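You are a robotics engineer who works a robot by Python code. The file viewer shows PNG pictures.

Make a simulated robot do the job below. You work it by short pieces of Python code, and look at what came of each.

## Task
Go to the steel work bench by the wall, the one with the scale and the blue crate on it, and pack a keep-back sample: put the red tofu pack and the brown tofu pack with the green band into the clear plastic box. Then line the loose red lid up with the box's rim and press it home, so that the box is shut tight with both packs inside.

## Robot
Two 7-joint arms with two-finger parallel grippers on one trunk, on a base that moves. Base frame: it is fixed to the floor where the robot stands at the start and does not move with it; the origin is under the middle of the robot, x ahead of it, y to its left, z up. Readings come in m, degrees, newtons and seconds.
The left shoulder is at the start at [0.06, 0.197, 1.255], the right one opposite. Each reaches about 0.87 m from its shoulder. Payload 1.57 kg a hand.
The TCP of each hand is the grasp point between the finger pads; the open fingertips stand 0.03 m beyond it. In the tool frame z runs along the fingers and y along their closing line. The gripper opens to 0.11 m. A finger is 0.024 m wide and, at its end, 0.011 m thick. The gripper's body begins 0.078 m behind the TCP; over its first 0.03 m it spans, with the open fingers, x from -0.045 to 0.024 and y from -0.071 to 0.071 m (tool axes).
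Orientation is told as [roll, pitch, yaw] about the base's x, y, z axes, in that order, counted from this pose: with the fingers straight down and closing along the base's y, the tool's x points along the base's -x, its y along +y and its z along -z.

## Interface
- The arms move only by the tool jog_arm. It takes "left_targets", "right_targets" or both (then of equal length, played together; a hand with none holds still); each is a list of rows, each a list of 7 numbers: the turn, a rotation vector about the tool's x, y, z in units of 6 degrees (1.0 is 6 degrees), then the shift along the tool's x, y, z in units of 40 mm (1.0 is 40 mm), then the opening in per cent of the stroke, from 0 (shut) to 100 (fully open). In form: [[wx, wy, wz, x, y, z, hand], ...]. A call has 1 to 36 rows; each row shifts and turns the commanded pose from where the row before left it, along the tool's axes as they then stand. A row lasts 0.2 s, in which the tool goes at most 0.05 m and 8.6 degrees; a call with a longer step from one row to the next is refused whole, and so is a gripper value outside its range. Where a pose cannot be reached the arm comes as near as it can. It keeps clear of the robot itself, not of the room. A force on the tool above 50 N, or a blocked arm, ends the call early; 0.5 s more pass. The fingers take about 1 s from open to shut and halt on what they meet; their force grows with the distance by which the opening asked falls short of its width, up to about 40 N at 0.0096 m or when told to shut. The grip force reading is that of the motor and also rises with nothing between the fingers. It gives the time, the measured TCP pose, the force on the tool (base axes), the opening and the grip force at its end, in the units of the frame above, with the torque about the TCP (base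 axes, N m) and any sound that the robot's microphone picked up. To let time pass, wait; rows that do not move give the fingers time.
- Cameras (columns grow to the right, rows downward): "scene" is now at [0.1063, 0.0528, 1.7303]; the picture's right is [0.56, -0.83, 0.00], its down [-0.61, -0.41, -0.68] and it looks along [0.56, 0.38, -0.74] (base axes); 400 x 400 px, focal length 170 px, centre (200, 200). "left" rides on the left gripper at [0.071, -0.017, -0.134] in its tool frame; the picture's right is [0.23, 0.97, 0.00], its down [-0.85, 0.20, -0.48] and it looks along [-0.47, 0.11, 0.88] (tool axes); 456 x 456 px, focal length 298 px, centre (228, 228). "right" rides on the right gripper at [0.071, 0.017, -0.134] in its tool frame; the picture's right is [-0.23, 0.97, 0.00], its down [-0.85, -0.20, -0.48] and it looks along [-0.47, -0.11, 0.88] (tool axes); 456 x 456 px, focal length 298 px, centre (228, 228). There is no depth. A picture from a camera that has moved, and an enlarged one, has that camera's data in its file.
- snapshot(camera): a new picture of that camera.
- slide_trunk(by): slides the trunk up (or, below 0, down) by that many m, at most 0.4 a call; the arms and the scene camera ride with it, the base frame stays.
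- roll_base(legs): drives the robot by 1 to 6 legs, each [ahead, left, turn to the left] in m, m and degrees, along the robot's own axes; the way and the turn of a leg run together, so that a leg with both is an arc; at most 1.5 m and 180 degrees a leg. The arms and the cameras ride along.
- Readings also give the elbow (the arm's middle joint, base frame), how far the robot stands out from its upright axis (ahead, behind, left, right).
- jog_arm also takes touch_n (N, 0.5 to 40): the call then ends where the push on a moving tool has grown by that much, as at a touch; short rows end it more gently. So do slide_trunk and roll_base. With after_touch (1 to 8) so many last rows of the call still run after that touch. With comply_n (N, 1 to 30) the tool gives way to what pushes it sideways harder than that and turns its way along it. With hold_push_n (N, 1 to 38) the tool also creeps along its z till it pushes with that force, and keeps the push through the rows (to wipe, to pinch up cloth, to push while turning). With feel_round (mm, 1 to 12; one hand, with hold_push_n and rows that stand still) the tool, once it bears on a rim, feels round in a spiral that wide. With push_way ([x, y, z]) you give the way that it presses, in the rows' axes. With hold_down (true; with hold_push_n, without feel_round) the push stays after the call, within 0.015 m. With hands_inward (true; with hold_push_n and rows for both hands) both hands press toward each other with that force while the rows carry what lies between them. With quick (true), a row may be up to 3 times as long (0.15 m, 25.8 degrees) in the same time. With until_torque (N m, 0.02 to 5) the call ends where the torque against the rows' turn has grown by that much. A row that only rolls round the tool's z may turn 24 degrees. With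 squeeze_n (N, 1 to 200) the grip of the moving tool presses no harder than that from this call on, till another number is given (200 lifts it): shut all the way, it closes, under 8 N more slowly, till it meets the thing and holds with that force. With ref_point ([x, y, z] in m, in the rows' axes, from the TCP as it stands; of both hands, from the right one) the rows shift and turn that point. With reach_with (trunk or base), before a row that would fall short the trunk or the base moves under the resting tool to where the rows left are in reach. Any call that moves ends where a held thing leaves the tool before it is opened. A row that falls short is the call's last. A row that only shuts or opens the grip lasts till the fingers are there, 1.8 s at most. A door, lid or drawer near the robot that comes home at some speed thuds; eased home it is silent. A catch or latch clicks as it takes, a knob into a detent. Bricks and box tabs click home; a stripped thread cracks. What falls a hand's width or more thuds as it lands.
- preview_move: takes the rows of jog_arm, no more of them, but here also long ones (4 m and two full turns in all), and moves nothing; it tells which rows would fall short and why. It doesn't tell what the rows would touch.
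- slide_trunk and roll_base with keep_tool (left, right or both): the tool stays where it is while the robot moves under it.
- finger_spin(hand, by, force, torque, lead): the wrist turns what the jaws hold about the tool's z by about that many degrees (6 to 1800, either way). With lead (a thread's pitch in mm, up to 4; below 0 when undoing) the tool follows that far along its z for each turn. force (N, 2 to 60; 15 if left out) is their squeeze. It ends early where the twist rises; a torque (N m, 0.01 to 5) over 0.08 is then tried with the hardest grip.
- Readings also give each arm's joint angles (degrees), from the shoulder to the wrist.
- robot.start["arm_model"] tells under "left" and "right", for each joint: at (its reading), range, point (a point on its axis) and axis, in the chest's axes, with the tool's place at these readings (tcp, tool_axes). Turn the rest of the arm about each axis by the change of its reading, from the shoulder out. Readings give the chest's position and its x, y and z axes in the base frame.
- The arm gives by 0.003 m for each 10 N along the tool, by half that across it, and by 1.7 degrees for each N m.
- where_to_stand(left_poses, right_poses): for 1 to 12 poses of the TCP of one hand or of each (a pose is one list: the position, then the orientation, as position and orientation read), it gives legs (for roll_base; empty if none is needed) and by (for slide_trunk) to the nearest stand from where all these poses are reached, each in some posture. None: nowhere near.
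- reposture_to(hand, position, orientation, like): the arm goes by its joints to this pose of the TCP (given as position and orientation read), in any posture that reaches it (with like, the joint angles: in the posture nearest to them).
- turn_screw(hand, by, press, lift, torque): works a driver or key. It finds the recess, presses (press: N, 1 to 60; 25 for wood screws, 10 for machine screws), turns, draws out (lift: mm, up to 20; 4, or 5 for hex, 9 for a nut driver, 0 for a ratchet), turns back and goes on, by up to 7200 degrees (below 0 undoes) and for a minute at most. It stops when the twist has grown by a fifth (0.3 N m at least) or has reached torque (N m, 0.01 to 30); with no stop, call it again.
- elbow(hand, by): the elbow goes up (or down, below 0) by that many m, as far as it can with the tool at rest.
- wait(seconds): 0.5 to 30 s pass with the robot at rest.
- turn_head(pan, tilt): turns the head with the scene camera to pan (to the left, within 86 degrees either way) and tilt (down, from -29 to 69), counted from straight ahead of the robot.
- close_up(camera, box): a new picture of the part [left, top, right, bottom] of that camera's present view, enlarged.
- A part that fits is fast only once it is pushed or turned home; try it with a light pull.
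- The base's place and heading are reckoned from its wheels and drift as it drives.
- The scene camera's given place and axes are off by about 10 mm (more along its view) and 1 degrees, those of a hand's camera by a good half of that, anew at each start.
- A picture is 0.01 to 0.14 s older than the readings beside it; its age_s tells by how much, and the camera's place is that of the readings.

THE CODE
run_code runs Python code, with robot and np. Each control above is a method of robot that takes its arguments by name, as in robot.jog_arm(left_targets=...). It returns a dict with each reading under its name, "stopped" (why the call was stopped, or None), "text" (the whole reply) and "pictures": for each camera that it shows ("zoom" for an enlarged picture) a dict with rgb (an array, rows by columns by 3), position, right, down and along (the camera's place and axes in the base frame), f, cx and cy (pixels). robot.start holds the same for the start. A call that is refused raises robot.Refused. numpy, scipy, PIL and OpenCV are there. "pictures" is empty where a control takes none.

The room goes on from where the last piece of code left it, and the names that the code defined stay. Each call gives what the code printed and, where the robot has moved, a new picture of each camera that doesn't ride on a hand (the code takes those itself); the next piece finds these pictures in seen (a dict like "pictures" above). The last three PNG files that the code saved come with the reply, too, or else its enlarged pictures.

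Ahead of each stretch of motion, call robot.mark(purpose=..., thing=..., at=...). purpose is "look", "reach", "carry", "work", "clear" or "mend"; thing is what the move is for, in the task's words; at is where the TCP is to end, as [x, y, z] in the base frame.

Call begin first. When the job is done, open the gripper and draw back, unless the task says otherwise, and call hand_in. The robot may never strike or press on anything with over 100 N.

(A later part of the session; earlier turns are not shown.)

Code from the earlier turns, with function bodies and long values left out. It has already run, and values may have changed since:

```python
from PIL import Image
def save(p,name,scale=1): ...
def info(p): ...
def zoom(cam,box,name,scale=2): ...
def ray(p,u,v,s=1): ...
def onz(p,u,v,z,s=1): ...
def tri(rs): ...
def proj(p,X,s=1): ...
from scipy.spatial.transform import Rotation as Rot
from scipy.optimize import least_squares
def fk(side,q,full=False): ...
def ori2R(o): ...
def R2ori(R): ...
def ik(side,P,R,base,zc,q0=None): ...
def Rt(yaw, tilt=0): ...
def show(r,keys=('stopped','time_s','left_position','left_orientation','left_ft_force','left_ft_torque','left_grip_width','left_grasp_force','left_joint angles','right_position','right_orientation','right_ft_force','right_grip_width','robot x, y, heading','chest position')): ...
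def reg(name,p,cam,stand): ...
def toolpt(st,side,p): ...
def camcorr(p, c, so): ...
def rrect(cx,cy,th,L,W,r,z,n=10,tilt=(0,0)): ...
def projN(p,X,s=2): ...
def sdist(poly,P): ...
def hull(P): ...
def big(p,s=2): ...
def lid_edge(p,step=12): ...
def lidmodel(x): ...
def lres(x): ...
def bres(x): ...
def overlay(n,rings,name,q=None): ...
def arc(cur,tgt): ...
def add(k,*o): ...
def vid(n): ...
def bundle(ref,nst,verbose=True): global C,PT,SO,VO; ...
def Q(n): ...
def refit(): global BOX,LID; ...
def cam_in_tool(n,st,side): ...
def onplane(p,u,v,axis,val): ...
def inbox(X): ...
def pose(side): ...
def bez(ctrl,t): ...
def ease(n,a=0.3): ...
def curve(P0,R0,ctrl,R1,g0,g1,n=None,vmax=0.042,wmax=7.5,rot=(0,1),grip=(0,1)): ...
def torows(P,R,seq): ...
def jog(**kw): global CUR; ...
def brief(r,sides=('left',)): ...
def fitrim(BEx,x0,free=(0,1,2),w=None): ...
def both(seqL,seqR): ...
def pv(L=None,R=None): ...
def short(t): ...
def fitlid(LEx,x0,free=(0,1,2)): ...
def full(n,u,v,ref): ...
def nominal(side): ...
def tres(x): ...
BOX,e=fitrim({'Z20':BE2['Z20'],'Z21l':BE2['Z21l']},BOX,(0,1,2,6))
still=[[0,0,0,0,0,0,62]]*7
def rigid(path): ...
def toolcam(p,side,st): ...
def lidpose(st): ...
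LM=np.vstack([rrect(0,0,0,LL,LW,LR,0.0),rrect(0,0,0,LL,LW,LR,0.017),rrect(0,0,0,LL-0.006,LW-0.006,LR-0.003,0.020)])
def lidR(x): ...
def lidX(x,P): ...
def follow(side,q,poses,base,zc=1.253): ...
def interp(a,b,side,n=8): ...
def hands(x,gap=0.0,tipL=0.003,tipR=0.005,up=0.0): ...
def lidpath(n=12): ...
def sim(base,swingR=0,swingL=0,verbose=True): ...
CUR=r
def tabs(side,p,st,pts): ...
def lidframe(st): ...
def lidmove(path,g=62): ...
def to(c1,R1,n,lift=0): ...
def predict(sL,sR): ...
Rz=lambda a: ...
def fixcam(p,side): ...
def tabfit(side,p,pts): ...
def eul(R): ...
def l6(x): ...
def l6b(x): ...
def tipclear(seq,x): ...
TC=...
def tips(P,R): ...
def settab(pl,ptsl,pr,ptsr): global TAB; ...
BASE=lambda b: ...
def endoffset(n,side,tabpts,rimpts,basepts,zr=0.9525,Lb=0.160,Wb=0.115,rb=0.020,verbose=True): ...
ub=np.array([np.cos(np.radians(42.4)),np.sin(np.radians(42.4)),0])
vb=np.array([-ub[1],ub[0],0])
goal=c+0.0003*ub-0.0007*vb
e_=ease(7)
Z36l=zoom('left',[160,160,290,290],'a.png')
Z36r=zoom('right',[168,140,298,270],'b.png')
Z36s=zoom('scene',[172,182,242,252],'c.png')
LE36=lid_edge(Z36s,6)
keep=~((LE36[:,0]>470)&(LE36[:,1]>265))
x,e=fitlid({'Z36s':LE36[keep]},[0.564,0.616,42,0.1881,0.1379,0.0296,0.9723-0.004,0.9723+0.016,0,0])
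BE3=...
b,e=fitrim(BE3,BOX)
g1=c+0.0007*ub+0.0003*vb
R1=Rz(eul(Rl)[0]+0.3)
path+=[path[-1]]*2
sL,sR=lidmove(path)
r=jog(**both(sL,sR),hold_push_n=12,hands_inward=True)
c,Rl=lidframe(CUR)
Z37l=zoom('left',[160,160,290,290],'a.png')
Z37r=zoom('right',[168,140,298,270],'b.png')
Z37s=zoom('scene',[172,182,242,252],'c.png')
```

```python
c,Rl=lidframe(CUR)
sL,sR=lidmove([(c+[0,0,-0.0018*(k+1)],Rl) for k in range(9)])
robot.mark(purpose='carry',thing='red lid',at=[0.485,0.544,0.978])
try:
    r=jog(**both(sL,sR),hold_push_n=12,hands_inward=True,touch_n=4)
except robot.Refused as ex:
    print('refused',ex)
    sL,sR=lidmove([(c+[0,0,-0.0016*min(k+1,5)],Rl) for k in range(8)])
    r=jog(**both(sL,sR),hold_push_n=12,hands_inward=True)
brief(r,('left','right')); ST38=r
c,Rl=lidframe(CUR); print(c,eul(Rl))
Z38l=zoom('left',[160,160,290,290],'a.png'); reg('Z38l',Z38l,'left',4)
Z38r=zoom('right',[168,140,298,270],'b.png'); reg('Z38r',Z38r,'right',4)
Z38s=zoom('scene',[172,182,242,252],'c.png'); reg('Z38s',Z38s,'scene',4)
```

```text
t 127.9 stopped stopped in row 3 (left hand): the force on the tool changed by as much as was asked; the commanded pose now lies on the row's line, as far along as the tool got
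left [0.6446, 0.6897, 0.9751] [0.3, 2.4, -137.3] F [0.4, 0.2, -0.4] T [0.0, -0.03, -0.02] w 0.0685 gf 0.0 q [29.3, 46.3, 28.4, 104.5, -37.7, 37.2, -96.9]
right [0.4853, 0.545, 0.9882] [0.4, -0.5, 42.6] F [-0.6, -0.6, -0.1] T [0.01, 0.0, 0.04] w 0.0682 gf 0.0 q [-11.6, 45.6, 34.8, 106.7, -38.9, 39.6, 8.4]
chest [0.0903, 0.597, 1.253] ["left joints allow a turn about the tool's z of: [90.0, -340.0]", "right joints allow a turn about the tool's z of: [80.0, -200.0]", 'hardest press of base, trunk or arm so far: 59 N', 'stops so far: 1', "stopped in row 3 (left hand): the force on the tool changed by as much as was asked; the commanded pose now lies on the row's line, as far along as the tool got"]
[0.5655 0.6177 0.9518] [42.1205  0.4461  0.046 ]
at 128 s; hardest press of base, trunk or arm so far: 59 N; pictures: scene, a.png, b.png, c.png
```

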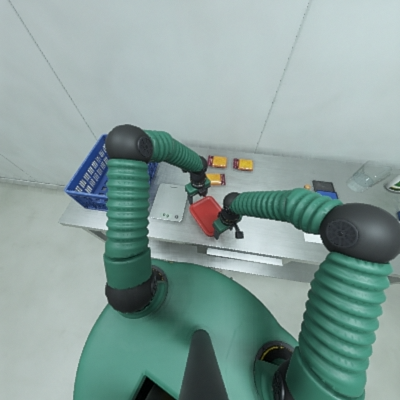

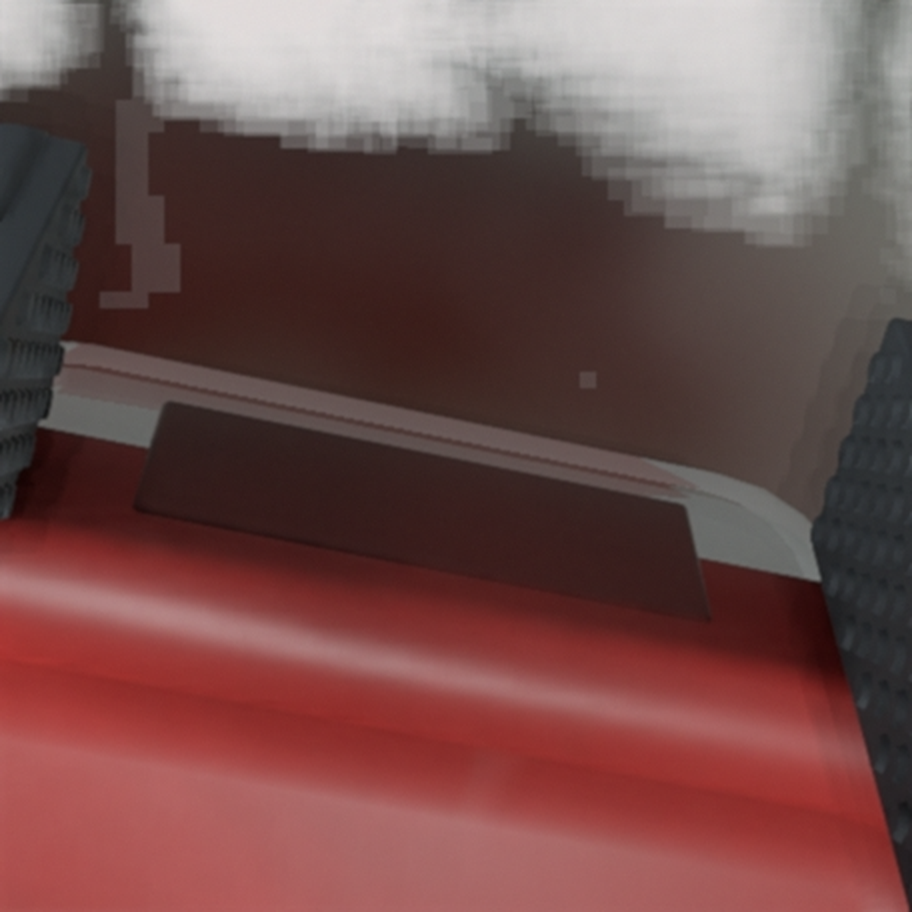

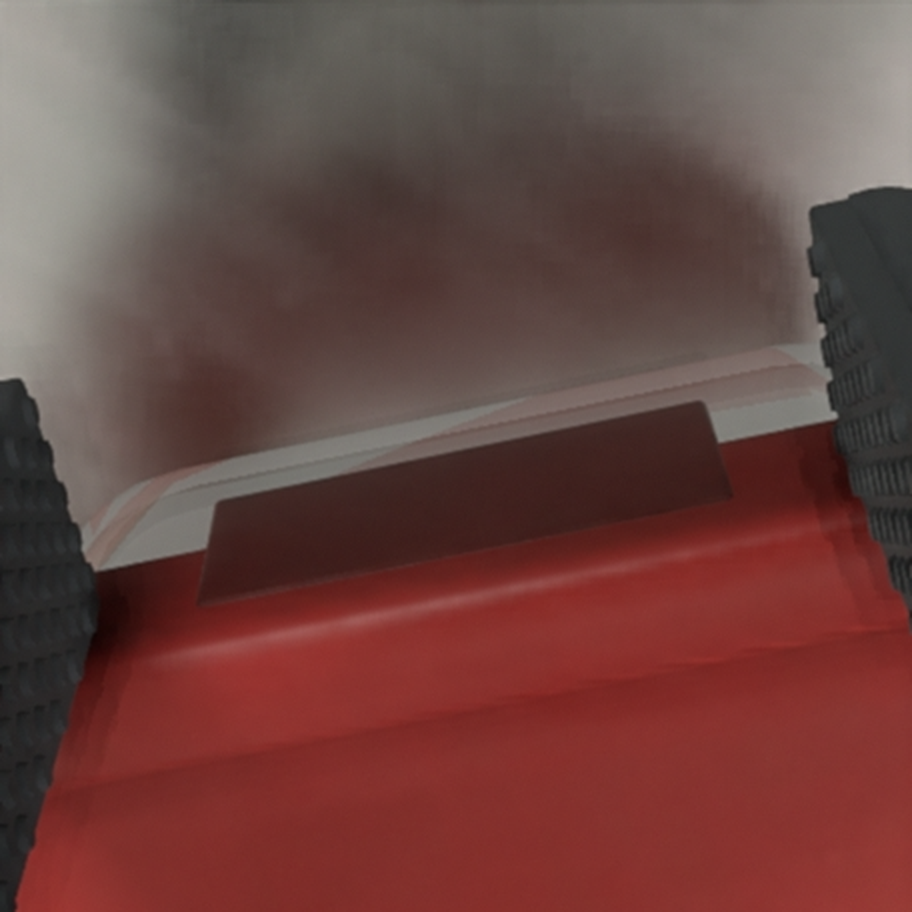

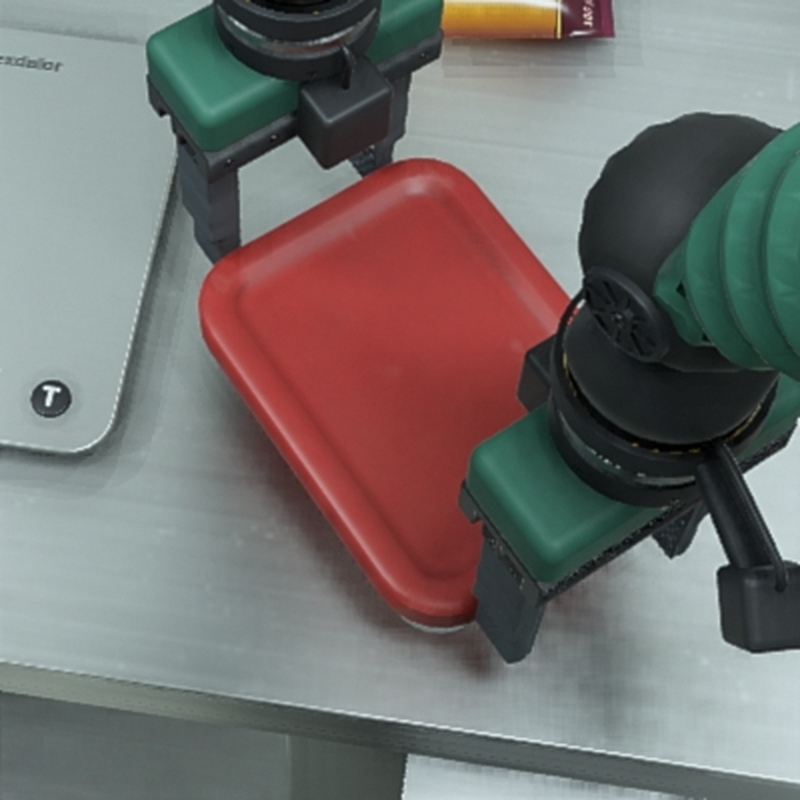

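```python
def lidfrom(nl,ptsl,nr,ptsr,x0):
    def f(x):
        return np.r_[(projN(Q(nl),lidX(x,TC[:4]+[x[6],0,0]))-np.array(ptsl)).ravel(),(projN(Q(nr),lidX(x,TC[4:]-[x[6],0,0]))-np.array(ptsr)).ravel(),x[6]/0.0001]
    s=least_squares(f,np.r_[x0,0],x_scale=[.001,.001,.001,1,1,1,.001]); return s.x,s.fun.round(0)
A37=lidfrom('Z37l',[(693,520),(168,406),(131,511),(712,635)],'Z37r',[(211,515),(706,408),(742,505),(199,625)],[0.565,0.617,0.954,42.5,0,0]); print(*A37)
A38=lidfrom('Z38l',[(686,505),(163,402),(134,509),(711,623)],'Z38r',[(216,502),(706,400),(734,496),(197,606)],[0.565,0.617,0.95,42.5,0,0]); print(*A38)
for nm,side,p,pts in [('L37','left',Z37l,[(168,406),(693,520),(131,511),(712,635)]),('L38','left',Z38l,[(163,402),(686,505),(134,509),(711,623)]),
                      ('R37','right',Z37r,[(211,515),(706,408),(199,625),(742,505)]),('R38','right',Z38r,[(216,502),(706,400),(197,606),(734,496)])]:
    X,x,e=tabfit(side,p,pts); print(nm,X[:,1:].ravel(),x,round(e,1))
def scenelid(p,n,x0,cut):
    E=lid_edge(p,5); E=E[cut(E)]
    def f(x):
        q=Q(n); return sdist(hull(projN(q,lidX(x,LM))),E)
    return E
for n,p in (('Z37s',Z37s),('Z38s',Z38s)):
    E=lid_edge(p,6); keep=~((E[:,0]>462)&(E[:,1]>295))
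    x,e=fitlid({n:E[keep]},[0.564,0.616,42,0.1881,0.1379,0.0296,0.950,0.970,0,0]); print(n,x[:3],np.median(np.abs(e)))
a=big(Z37s).astype(int); b=big(Z38s).astype(int); Image.fromarray(np.clip(128+(b-a)*2,0,255).astype('uint8')).save('a.png')
L38=robot.snapshot(camera='left')['pictures']['left']; reg('L38',L38,'left',4); save(L38,'b.png',2)
R38=robot.snapshot(camera='right')['pictures']['right']; reg('R38',R38,'right',4); save(R38,'c.png',2)
```

```text
[ 0.5649  0.6159  0.9511 42.2673  0.7626 -1.6573  0.0001] [ 0.  5. -1.  2. -1. -4.  1. -2. -1.  2. -0.  3. -0.  1.  0. -5.  1.]
[ 0.5647  0.6171  0.9463 42.2687  0.0214  0.3967  0.0003] [-1.  6. -0.  1. -0. -4. -1. -2.  0.  1. -1.  5. -2.  1.  1. -5.  3.]
L37 [-0.0239  0.0309  0.0233  0.0295 -0.0243  0.0122  0.0233  0.0107] [-0.0145  0.      0.0261 -0.04    0.0048] 2.2
L38 [-0.0245  0.0315  0.0229  0.032  -0.0242  0.0126  0.0234  0.0126] [-0.0144 -0.0001  0.0274 -0.0114  0.0085] 2.8
R37 [-0.0247  0.0438  0.0234  0.045  -0.0238  0.0218  0.024   0.0239] [-0.0129 -0.0006  0.0364  0.0119  0.0114] 5.3
R38 [-0.0245  0.0465  0.0236  0.0468 -0.0243  0.0254  0.0236  0.0259] [-0.0129 -0.0007  0.0391 -0.0115  0.0089] 3.7
Z37s [ 0.5626  0.6144 43.0846] 0.32293900562191014
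Z38s [ 0.5608  0.6141 43.3687] 0.8179453863378257
at 128 s; hardest press of base, trunk or arm so far: 59 N; pictures: a.png, b.png, c.png
```

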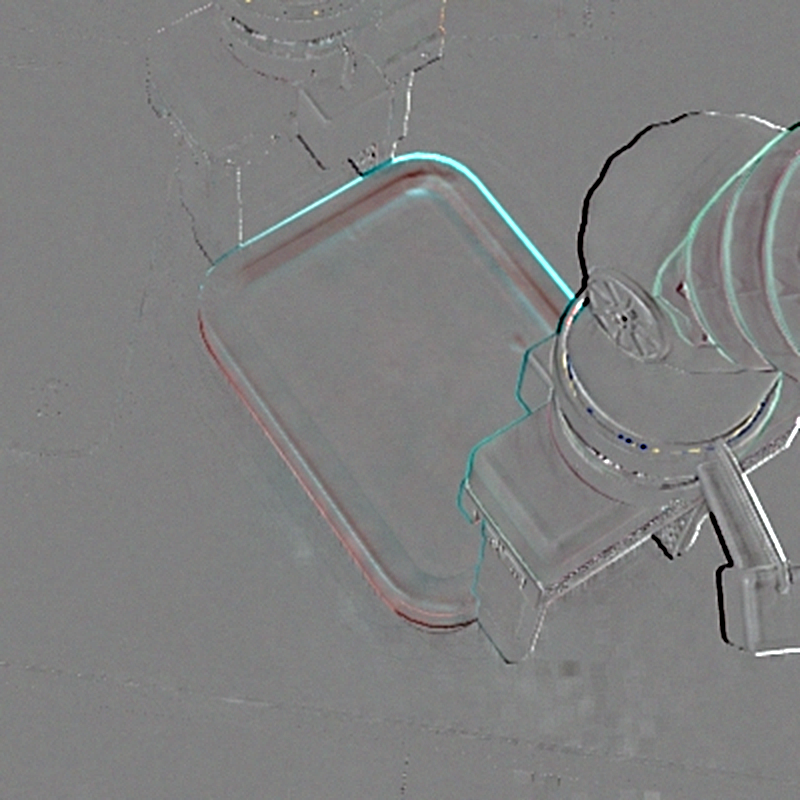

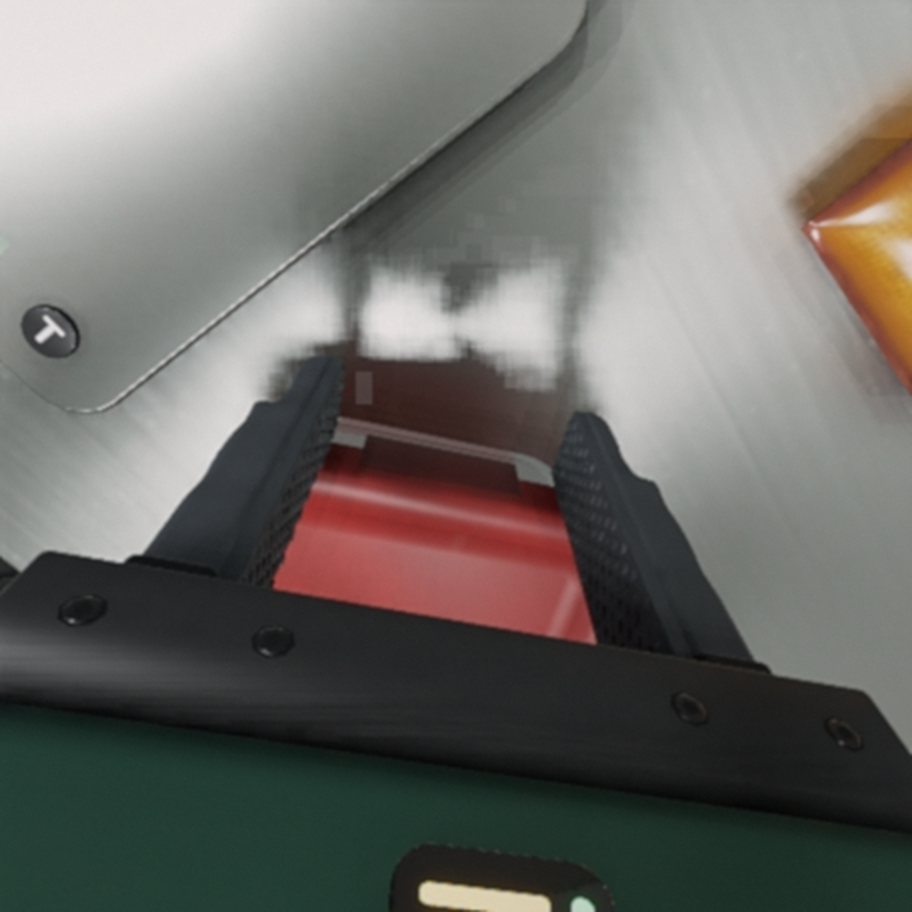

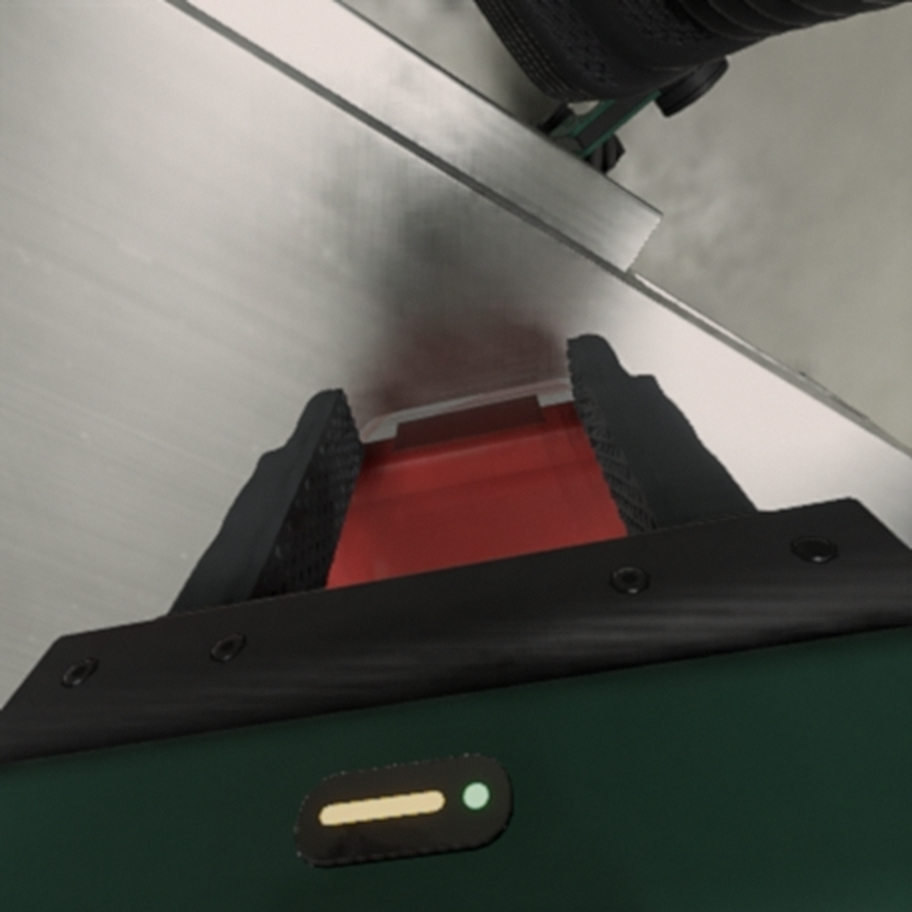

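```python
cl2=np.array([0.5643,0.6162,0]); h=42.4
pL=cl2+0.079*ub+[0,0,1.002]; pR=cl2-0.079*ub+[0,0,1.002]; RL=Rt(h-180); RR=Rt(h)
PL,R_L=pose('left'); PR,R_R=pose('right')
def over(P,p,sg): return [P+sg*ub*0.008+[0,0,0.006],np.r_[(P+sg*ub*0.010)[:2],1.018],np.r_[(P-sg*ub*0.004)[:2],1.020],np.r_[p[:2],1.016],p]
sL=curve(PL,R_L,over(PL,pL,1),RL,62,62,n=9); sR=curve(PR,R_R,over(PR,pR,-1),RR,62,62,n=9)
X=np.array([0.5647,0.617,0.949,42.3,0,0])
print([round(tipclear([s_],X),4) for s_ in sL],[round(tipclear([s_],X),4) for s_ in sR]); predict(sL,sR)
kw=both(sL,sR); t=robot.preview_move(**kw)['text']; print(t)
if t.startswith('every') and min(tipclear(sL[1:],X),tipclear(sR[1:],X))>0.0005:
    robot.mark(purpose='reach',thing='red lid',at=pR.tolist())
    r=jog(**kw); brief(r,('left','right')); ST39=r
    Z39l=zoom('left',[130,130,320,320],'a.png'); reg('Z39l',Z39l,'left',4)
    Z39r=zoom('right',[135,120,325,310],'b.png'); reg('Z39r',Z39r,'right',4)
    Z39s=zoom('scene',[172,182,242,252],'c.png'); reg('Z39s',Z39s,'scene',4)
```

```text
[np.float64(0.0038), np.float64(0.006), np.float64(0.0066), np.float64(0.0052), np.float64(0.0131), np.float64(0.0148), np.float64(0.0111), np.float64(0.0058), np.float64(0.003)] [np.float64(0.0014), np.float64(0.004), np.float64(0.0046), np.float64(0.0123), np.float64(0.0157), np.float64(0.0146), np.float64(0.0102), np.float64(0.0053), np.float64(0.003)]
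left min q1 30.0 end [ 31.  43.  32. 107. -34.  40. -98.]
right min q1 -14.0 end [-14.  48.  36.  99. -37.  46.   7.]
every row is in reach
t 130.7 stopped None
left [0.6224, 0.6679, 1.0022] [0.2, -0.2, -137.2] F [0.4, -0.2, 0.1] T [-0.03, -0.01, -0.02] w 0.0685 gf 0.3 q [30.4, 42.1, 32.3, 107.5, -33.5, 39.9, -97.4]
right [0.5061, 0.5603, 1.0011] [-0.1, -0.4, 42.9] F [0.1, -0.8, -0.8] T [0.03, -0.03, 0.01] w 0.0682 gf 0.0 q [-13.5, 46.9, 35.5, 100.5, -37.3, 44.3, 6.9]
chest [0.0903, 0.5969, 1.2531] ["left joints allow a turn about the tool's z of: [100.0, -330.0]", "right joints allow a turn about the tool's z of: [80.0, -200.0]", 'heard: snap', 'hardest press of base, trunk or arm so far: 59 N', 'stops so far: 1']
at 131 s; hardest press of base, trunk or arm so far: 59 N; pictures: scene, a.png, b.png, c.png
```

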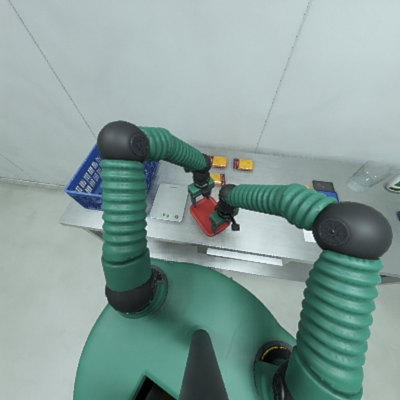

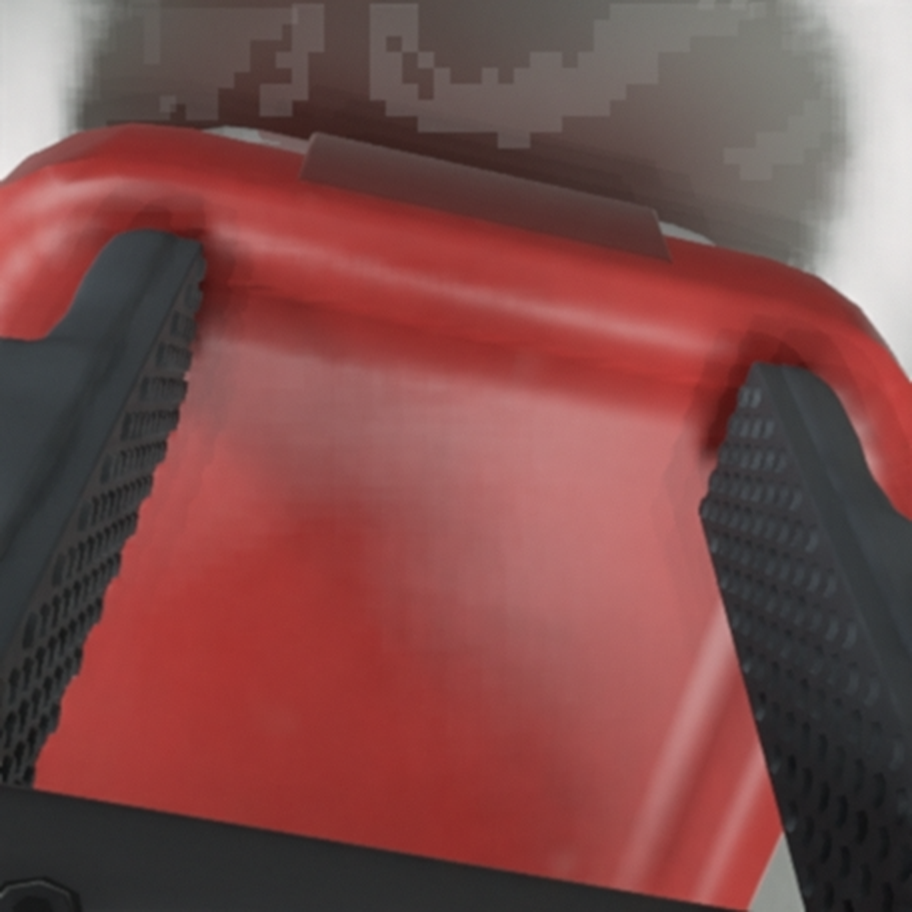

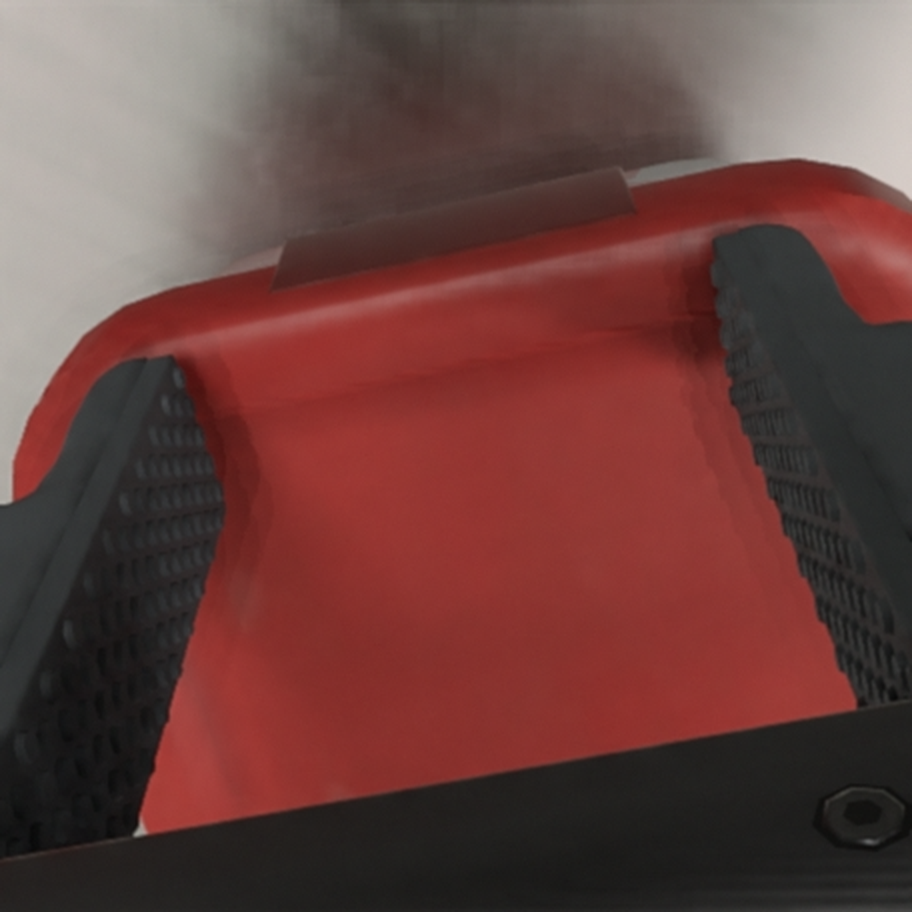

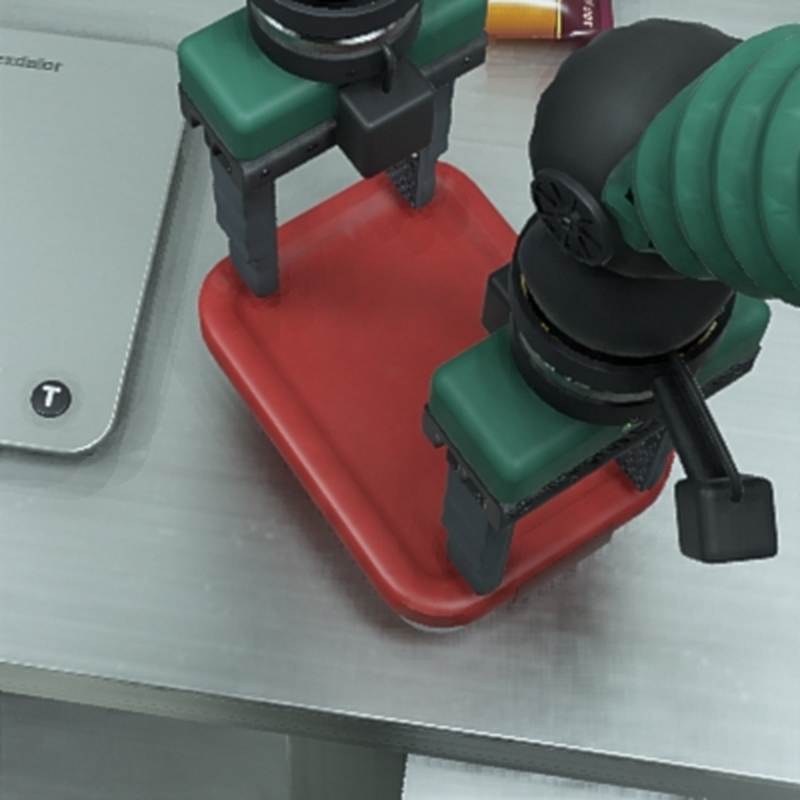

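```python
robot.mark(purpose='work',thing='red lid',at=[0.506,0.562,0.992])
r=jog(left_targets=still[:1]*6,right_targets=still[:1]*6,hold_push_n=6); brief(r,('left','right')); ST40=r
Z40s=zoom('scene',[172,182,242,252],'c.png'); reg('Z40s',Z40s,'scene',4)
if r['stopped'] is None:
    r=jog(left_targets=still[:1]*10,right_targets=still[:1]*10,hold_push_n=28); brief(r,('left','right')); ST41=r
Z41l=zoom('left',[130,130,320,320],'a.png'); reg('Z41l',Z41l,'left',4)
Z41r=zoom('right',[135,120,325,310],'b.png'); reg('Z41r',Z41r,'right',4)
Z41s=zoom('scene',[172,182,242,252],'c.png'); reg('Z41s',Z41s,'scene',4)
```

```text
t 132.0 stopped None
left [0.6212, 0.6684, 0.9971] [0.1, 0.0, -137.3] F [-0.7, -1.2, 6.4] T [0.1, 0.07, -0.04] w 0.0689 gf 0.1 q [29.8, 43.0, 31.6, 107.1, -34.1, 39.6, -97.0]
right [0.5059, 0.5603, 0.9975] [0.0, -0.5, 42.9] F [-0.2, -0.3, 6.5] T [0.03, 0.13, 0.05] w 0.0681 gf 0.1 q [-13.8, 47.6, 35.1, 100.1, -37.5, 44.0, 6.8]
chest [0.0878, 0.5967, 1.2543] ['left_mean force: [0.0, -0.34, 3.11]', 'right_mean force: [0.21, -0.38, 3.08]', "left joints allow a turn about the tool's z of: [100.0, -330.0]", "right joints allow a turn about the tool's z of: [70.0, -200.0]", 'hardest press of base, trunk or arm so far: 59 N', 'stops so far: 1']
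t 134.3 stopped None
left [0.6207, 0.6682, 0.9969] [0.1, 0.6, -137.2] F [0.0, 1.2, 29.0] T [0.43, 0.11, -0.11] w 0.0689 gf 0.1 q [29.1, 43.4, 31.1, 106.5, -34.6, 39.5, -96.6]
right [0.5054, 0.5604, 0.9974] [0.0, -0.6, 42.7] F [3.2, -2.9, 25.0] T [0.07, 0.32, -0.02] w 0.0681 gf 0.0 q [-13.9, 48.3, 35.0, 99.2, -37.4, 44.3, 6.5]
chest [0.0852, 0.5976, 1.2541] ['left_mean force: [1.44, 1.06, 25.08]', 'right_mean force: [2.78, -1.98, 25.2]', "left joints allow a turn about the tool's z of: [100.0, -330.0]", "right joints allow a turn about the tool's z of: [70.0, -200.0]", 'hardest press of base, trunk or arm so far: 59 N', 'stops so far: 1']
at 134 s; hardest press of base, trunk or arm so far: 59 N; pictures: scene, a.png, b.png, c.png
```

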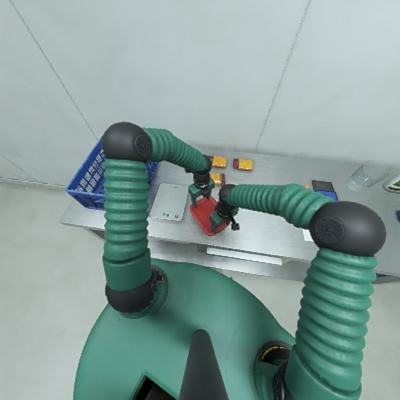

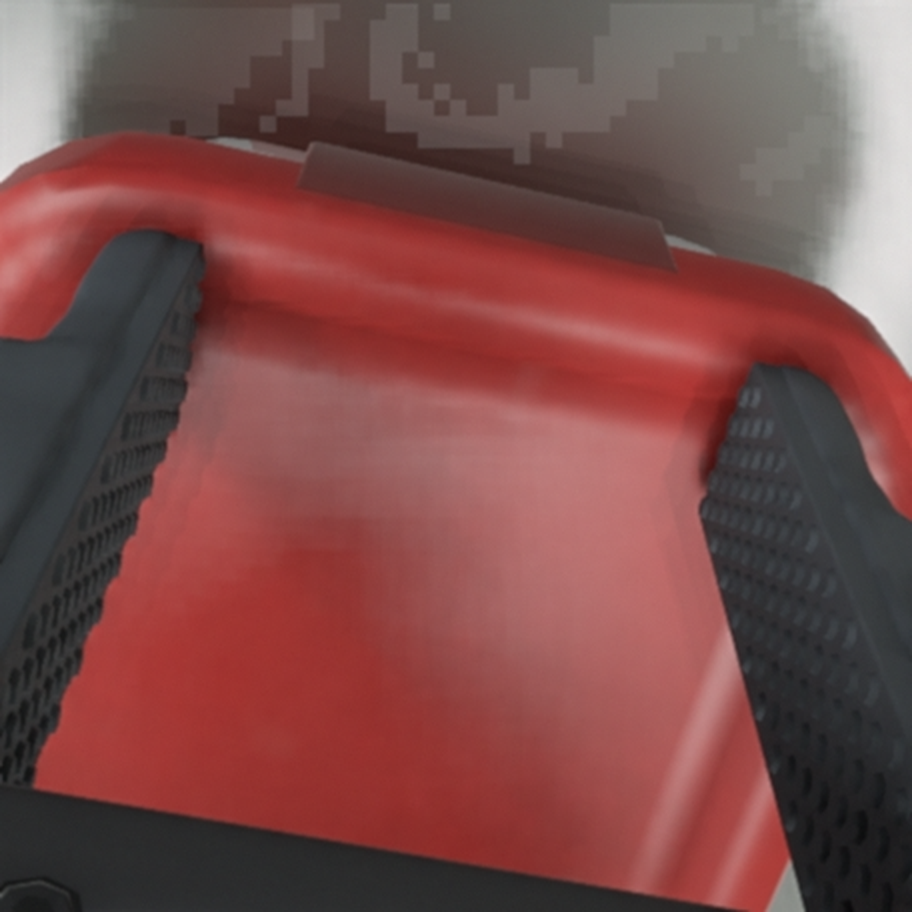

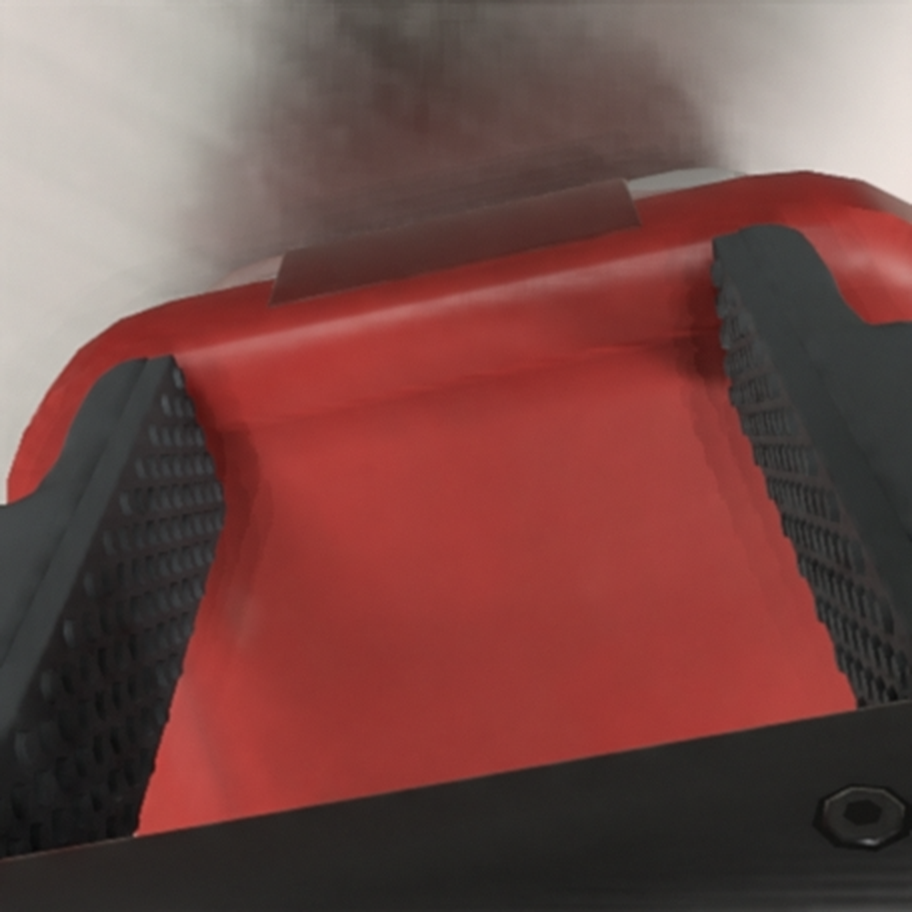

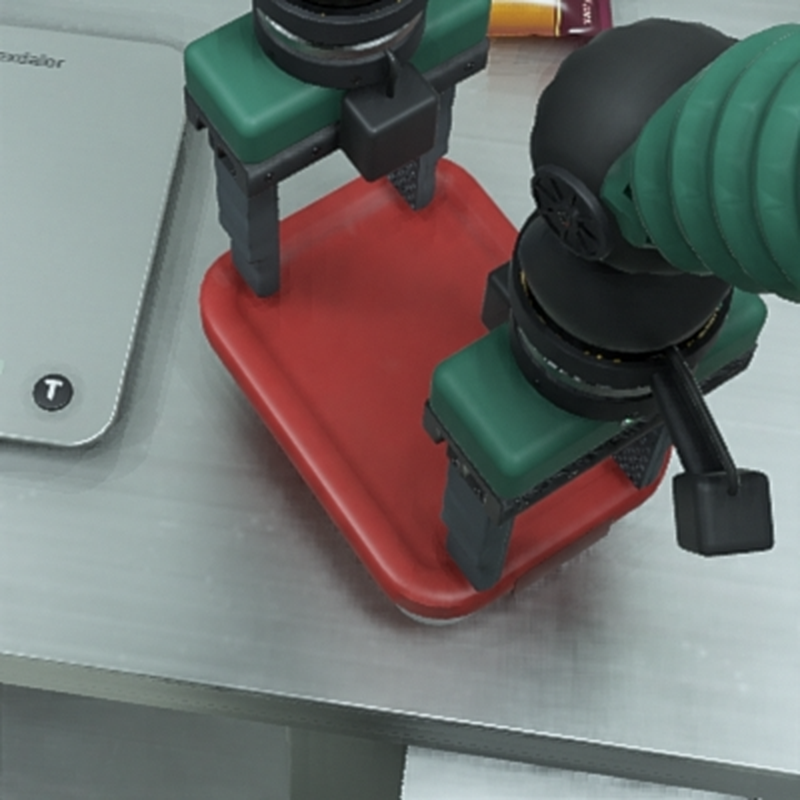

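```python
a=big(Z38s).astype(int); b=big(Z39s).astype(int); Image.fromarray(np.clip(128+(b-a)*2,0,255).astype('uint8')).save('a.png')
A39=lidfrom('Z39l',[(655,209),(314,132),(299,177),(670,261)],'Z39r',[(285,240),(620,167),(636,212),(272,290)],[0.565,0.617,0.95,42.5,0,0]); print(*A39)
A41=lidfrom('Z41l',[(660,220),(311,142),(297,188),(677,272)],'Z41r',[(284,251),(625,178),(641,225),(270,304)],[0.565,0.617,0.95,42.5,0,0]); print(*A41)
print(A37[0],A38[0])
ims=[big(z)[540:660,340:500] for z in (Z36s,Z37s,Z38s,Z39s)]
Image.fromarray(np.hstack(ims)).resize((1280,240),Image.LANCZOS).save('b.png')
print(ST38['text'][-400:]); print(ST39['text'][-300:])
```

```text
[ 0.5642  0.6165  0.9475 42.2729  0.0613 -0.0585 -0.0002] [-0.  2. -1. -1. -2. -2.  2.  0. -0. -1.  0.  1.  1.  0. -2. -2. -2.]
[ 0.565   0.6168  0.9474 42.4245 -0.0467  0.4625 -0.0002] [-1.  1. -0. -0. -1. -2.  2. -0.  0.  0.  1.  1.  1. -1. -2. -1. -2.]
[ 0.5649  0.6159  0.9511 42.2673  0.7626 -1.6573  0.0001] [ 0.5647  0.6171  0.9463 42.2687  0.0214  0.3967  0.0003]
8, 0.37, 0.306]
chest position: [0.0903, 0.597, 1.253]
chest axes: [[0.9499, -0.3126, -0.0025], [0.3126, 0.9499, -0.0013], [0.0028, 0.0005, 1.0]]
head pan, tilt: [28.1, 58.1]
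hardest press of base, trunk or arm so far: 59 N
stops so far: 1
stopped in row 3 (left hand): the force on the tool changed by as much as was asked; the commanded pose now lies on the row's line, as far along as the tool got
.0879, 0.5977, -18.2]
stands out: [0.546, 0.328, 0.365, 0.306]
chest position: [0.0903, 0.5969, 1.2531]
chest axes: [[0.9499, -0.3126, -0.0025], [0.3126, 0.9499, -0.0013], [0.0028, 0.0004, 1.0]]
head pan, tilt: [28.1, 58.1]
heard: snap
hardest press of base, trunk or arm so far: 59 N
stops so far: 1
at 134 s; hardest press of base, trunk or arm so far: 59 N; pictures: a.png, b.png
```

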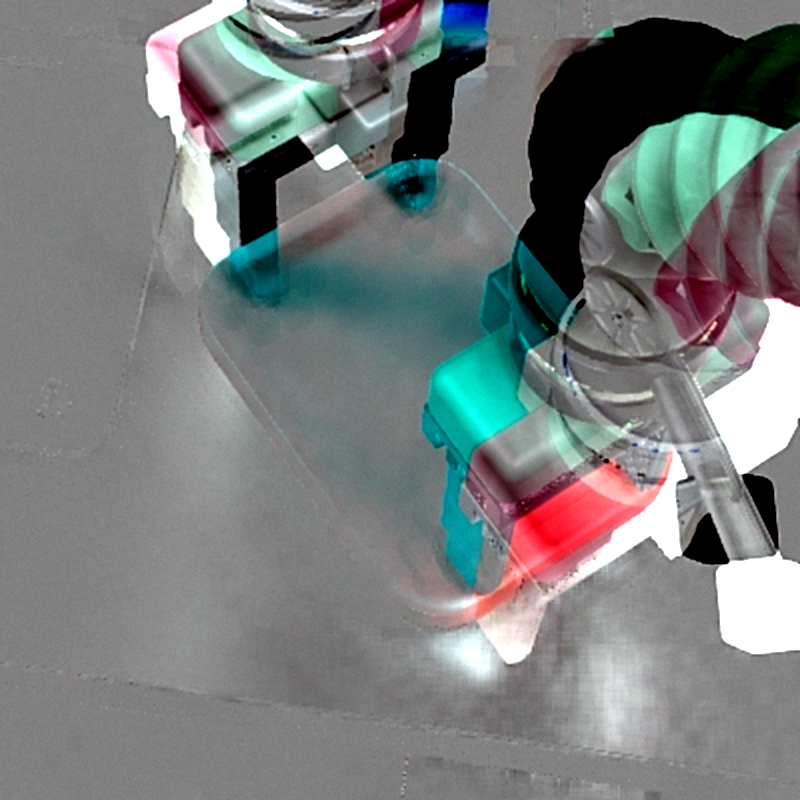

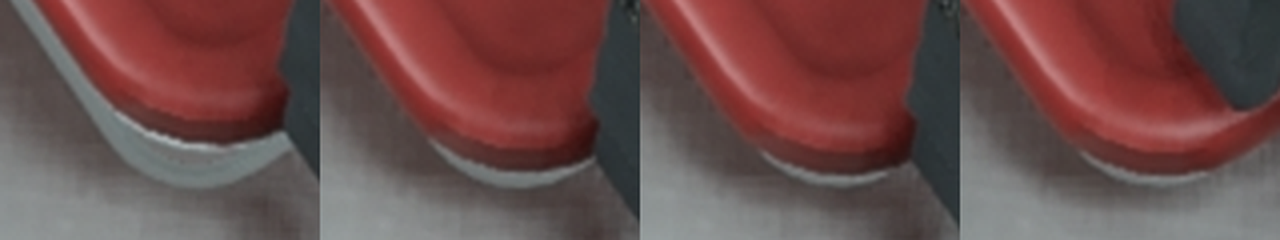

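```python
robot.mark(purpose='work',thing='red lid',at=[0.506,0.561,0.995])
r=jog(left_targets=still[:1]*7,right_targets=still[:1]*7,hold_push_n=36); brief(r,('left','right')); ST42=r
Z42l=zoom('left',[130,130,320,320],'a.png'); reg('Z42l',Z42l,'left',4)
Z42r=zoom('right',[135,120,325,310],'b.png'); reg('Z42r',Z42r,'right',4)
```

```text
t 135.9 stopped None
left [0.6206, 0.6674, 0.9977] [0.2, 0.9, -137.2] F [4.1, 2.2, 34.8] T [0.55, 0.08, -0.12] w 0.0689 gf 0.1 q [28.8, 43.6, 30.8, 106.4, -34.9, 39.4, -96.3]
right [0.5042, 0.5618, 0.9972] [-0.2, -0.7, 42.5] F [1.6, -3.3, 36.3] T [-0.06, 0.5, -0.01] w 0.0681 gf 0.2 q [-14.0, 48.6, 34.9, 98.8, -37.4, 44.4, 6.4]
chest [0.0828, 0.5974, 1.2545] ['left_mean force: [2.84, 2.13, 34.15]', 'right_mean force: [3.16, -2.78, 34.64]', "left joints allow a turn about the tool's z of: [100.0, -330.0]", "right joints allow a turn about the tool's z of: [70.0, -200.0]", 'hardest press of base, trunk or arm so far: 59 N', 'stops so far: 1']
at 136 s; hardest press of base, trunk or arm so far: 59 N; pictures: scene, a.png, b.png
```

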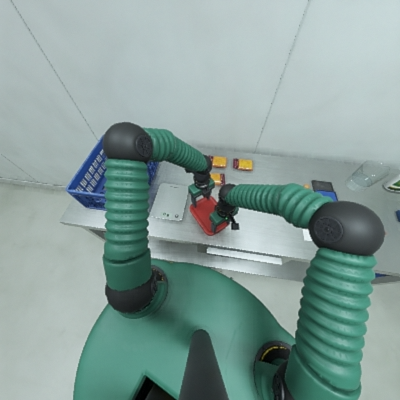

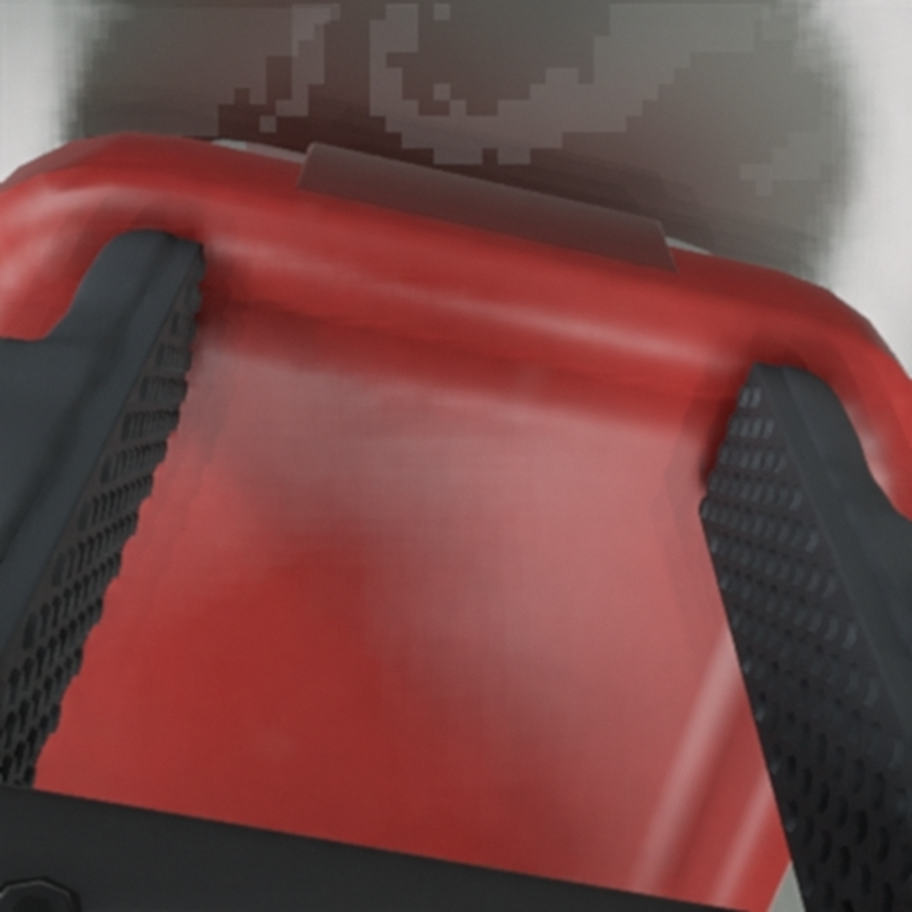

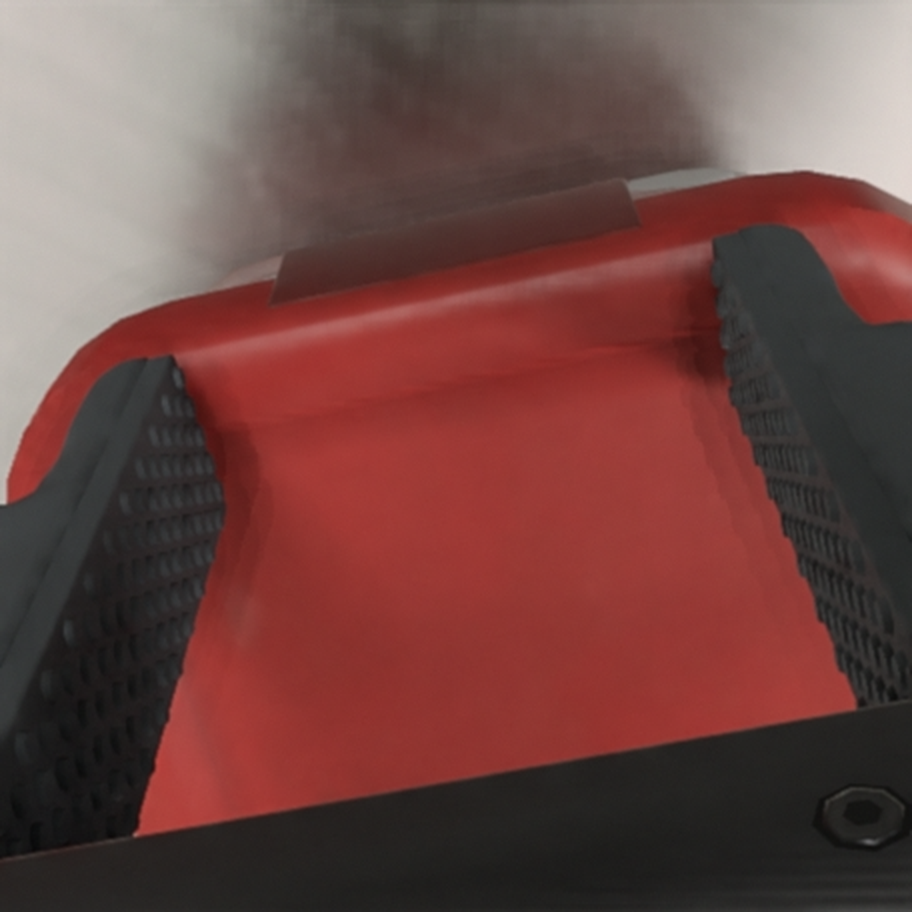

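```python
PL,R_L=pose('left'); PR,R_R=pose('right')
zs=[0.005,0.012,0.019,0.024,0.026,0.026,0.026]; us=[0,0,0,0.004,0.014,0.026,0.033]
sL=[(PL+[0,0,z]+ub*u,R_L,62) for z,u in zip(zs,us)]; sR=[(PR+[0,0,z]-ub*u,R_R,62) for z,u in zip(zs,us)]
robot.mark(purpose='reach',thing='red lid (light pull to check that it is tight)',at=[0.483,0.542,0.975])
r=jog(**both(sL,sR)); brief(r,('left','right')); ST43=r
cl2=np.array([0.5644,0.6165,0])
for s_ in('left','right'): P,_=pose(s_); print(s_,(P-cl2)@ub,(P-cl2)@vb,P[2])
Z43l=zoom('left',[130,130,320,320],'a.png'); reg('Z43l',Z43l,'left',4)
Z43r=zoom('right',[135,120,325,310],'b.png'); reg('Z43r',Z43r,'right',4)
Z43s=zoom('scene',[172,182,242,252],'c.png'); reg('Z43s',Z43s,'scene',4)
```

```text
t 138.5 stopped None
left [0.6461, 0.6884, 1.0053] [0.3, -0.2, -137.3] F [-0.6, -0.4, 0.6] T [-0.02, -0.02, -0.02] w 0.0687 gf 0.0 q [32.8, 44.1, 32.3, 102.5, -33.1, 42.8, -102.0]
right [0.4811, 0.5385, 1.0075] [-0.1, -0.3, 42.7] F [0.0, -0.2, -0.6] T [0.0, -0.05, 0.03] w 0.0682 gf 0.0 q [-10.4, 42.0, 35.5, 108.4, -36.5, 40.7, 6.5]
chest [0.0909, 0.5987, 1.2531] ["left joints allow a turn about the tool's z of: [90.0, -330.0]", "right joints allow a turn about the tool's z of: [90.0, -200.0]", 'hardest press of base, trunk or arm so far: 59 N', 'stops so far: 1']
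left 0.10881414299640439 -0.0019955660745891793 1.0053
right -0.11410891610566659 -0.001430127683094841 1.0075
at 139 s; hardest press of base, trunk or arm so far: 59 N; pictures: scene, a.png, b.png, c.png
```

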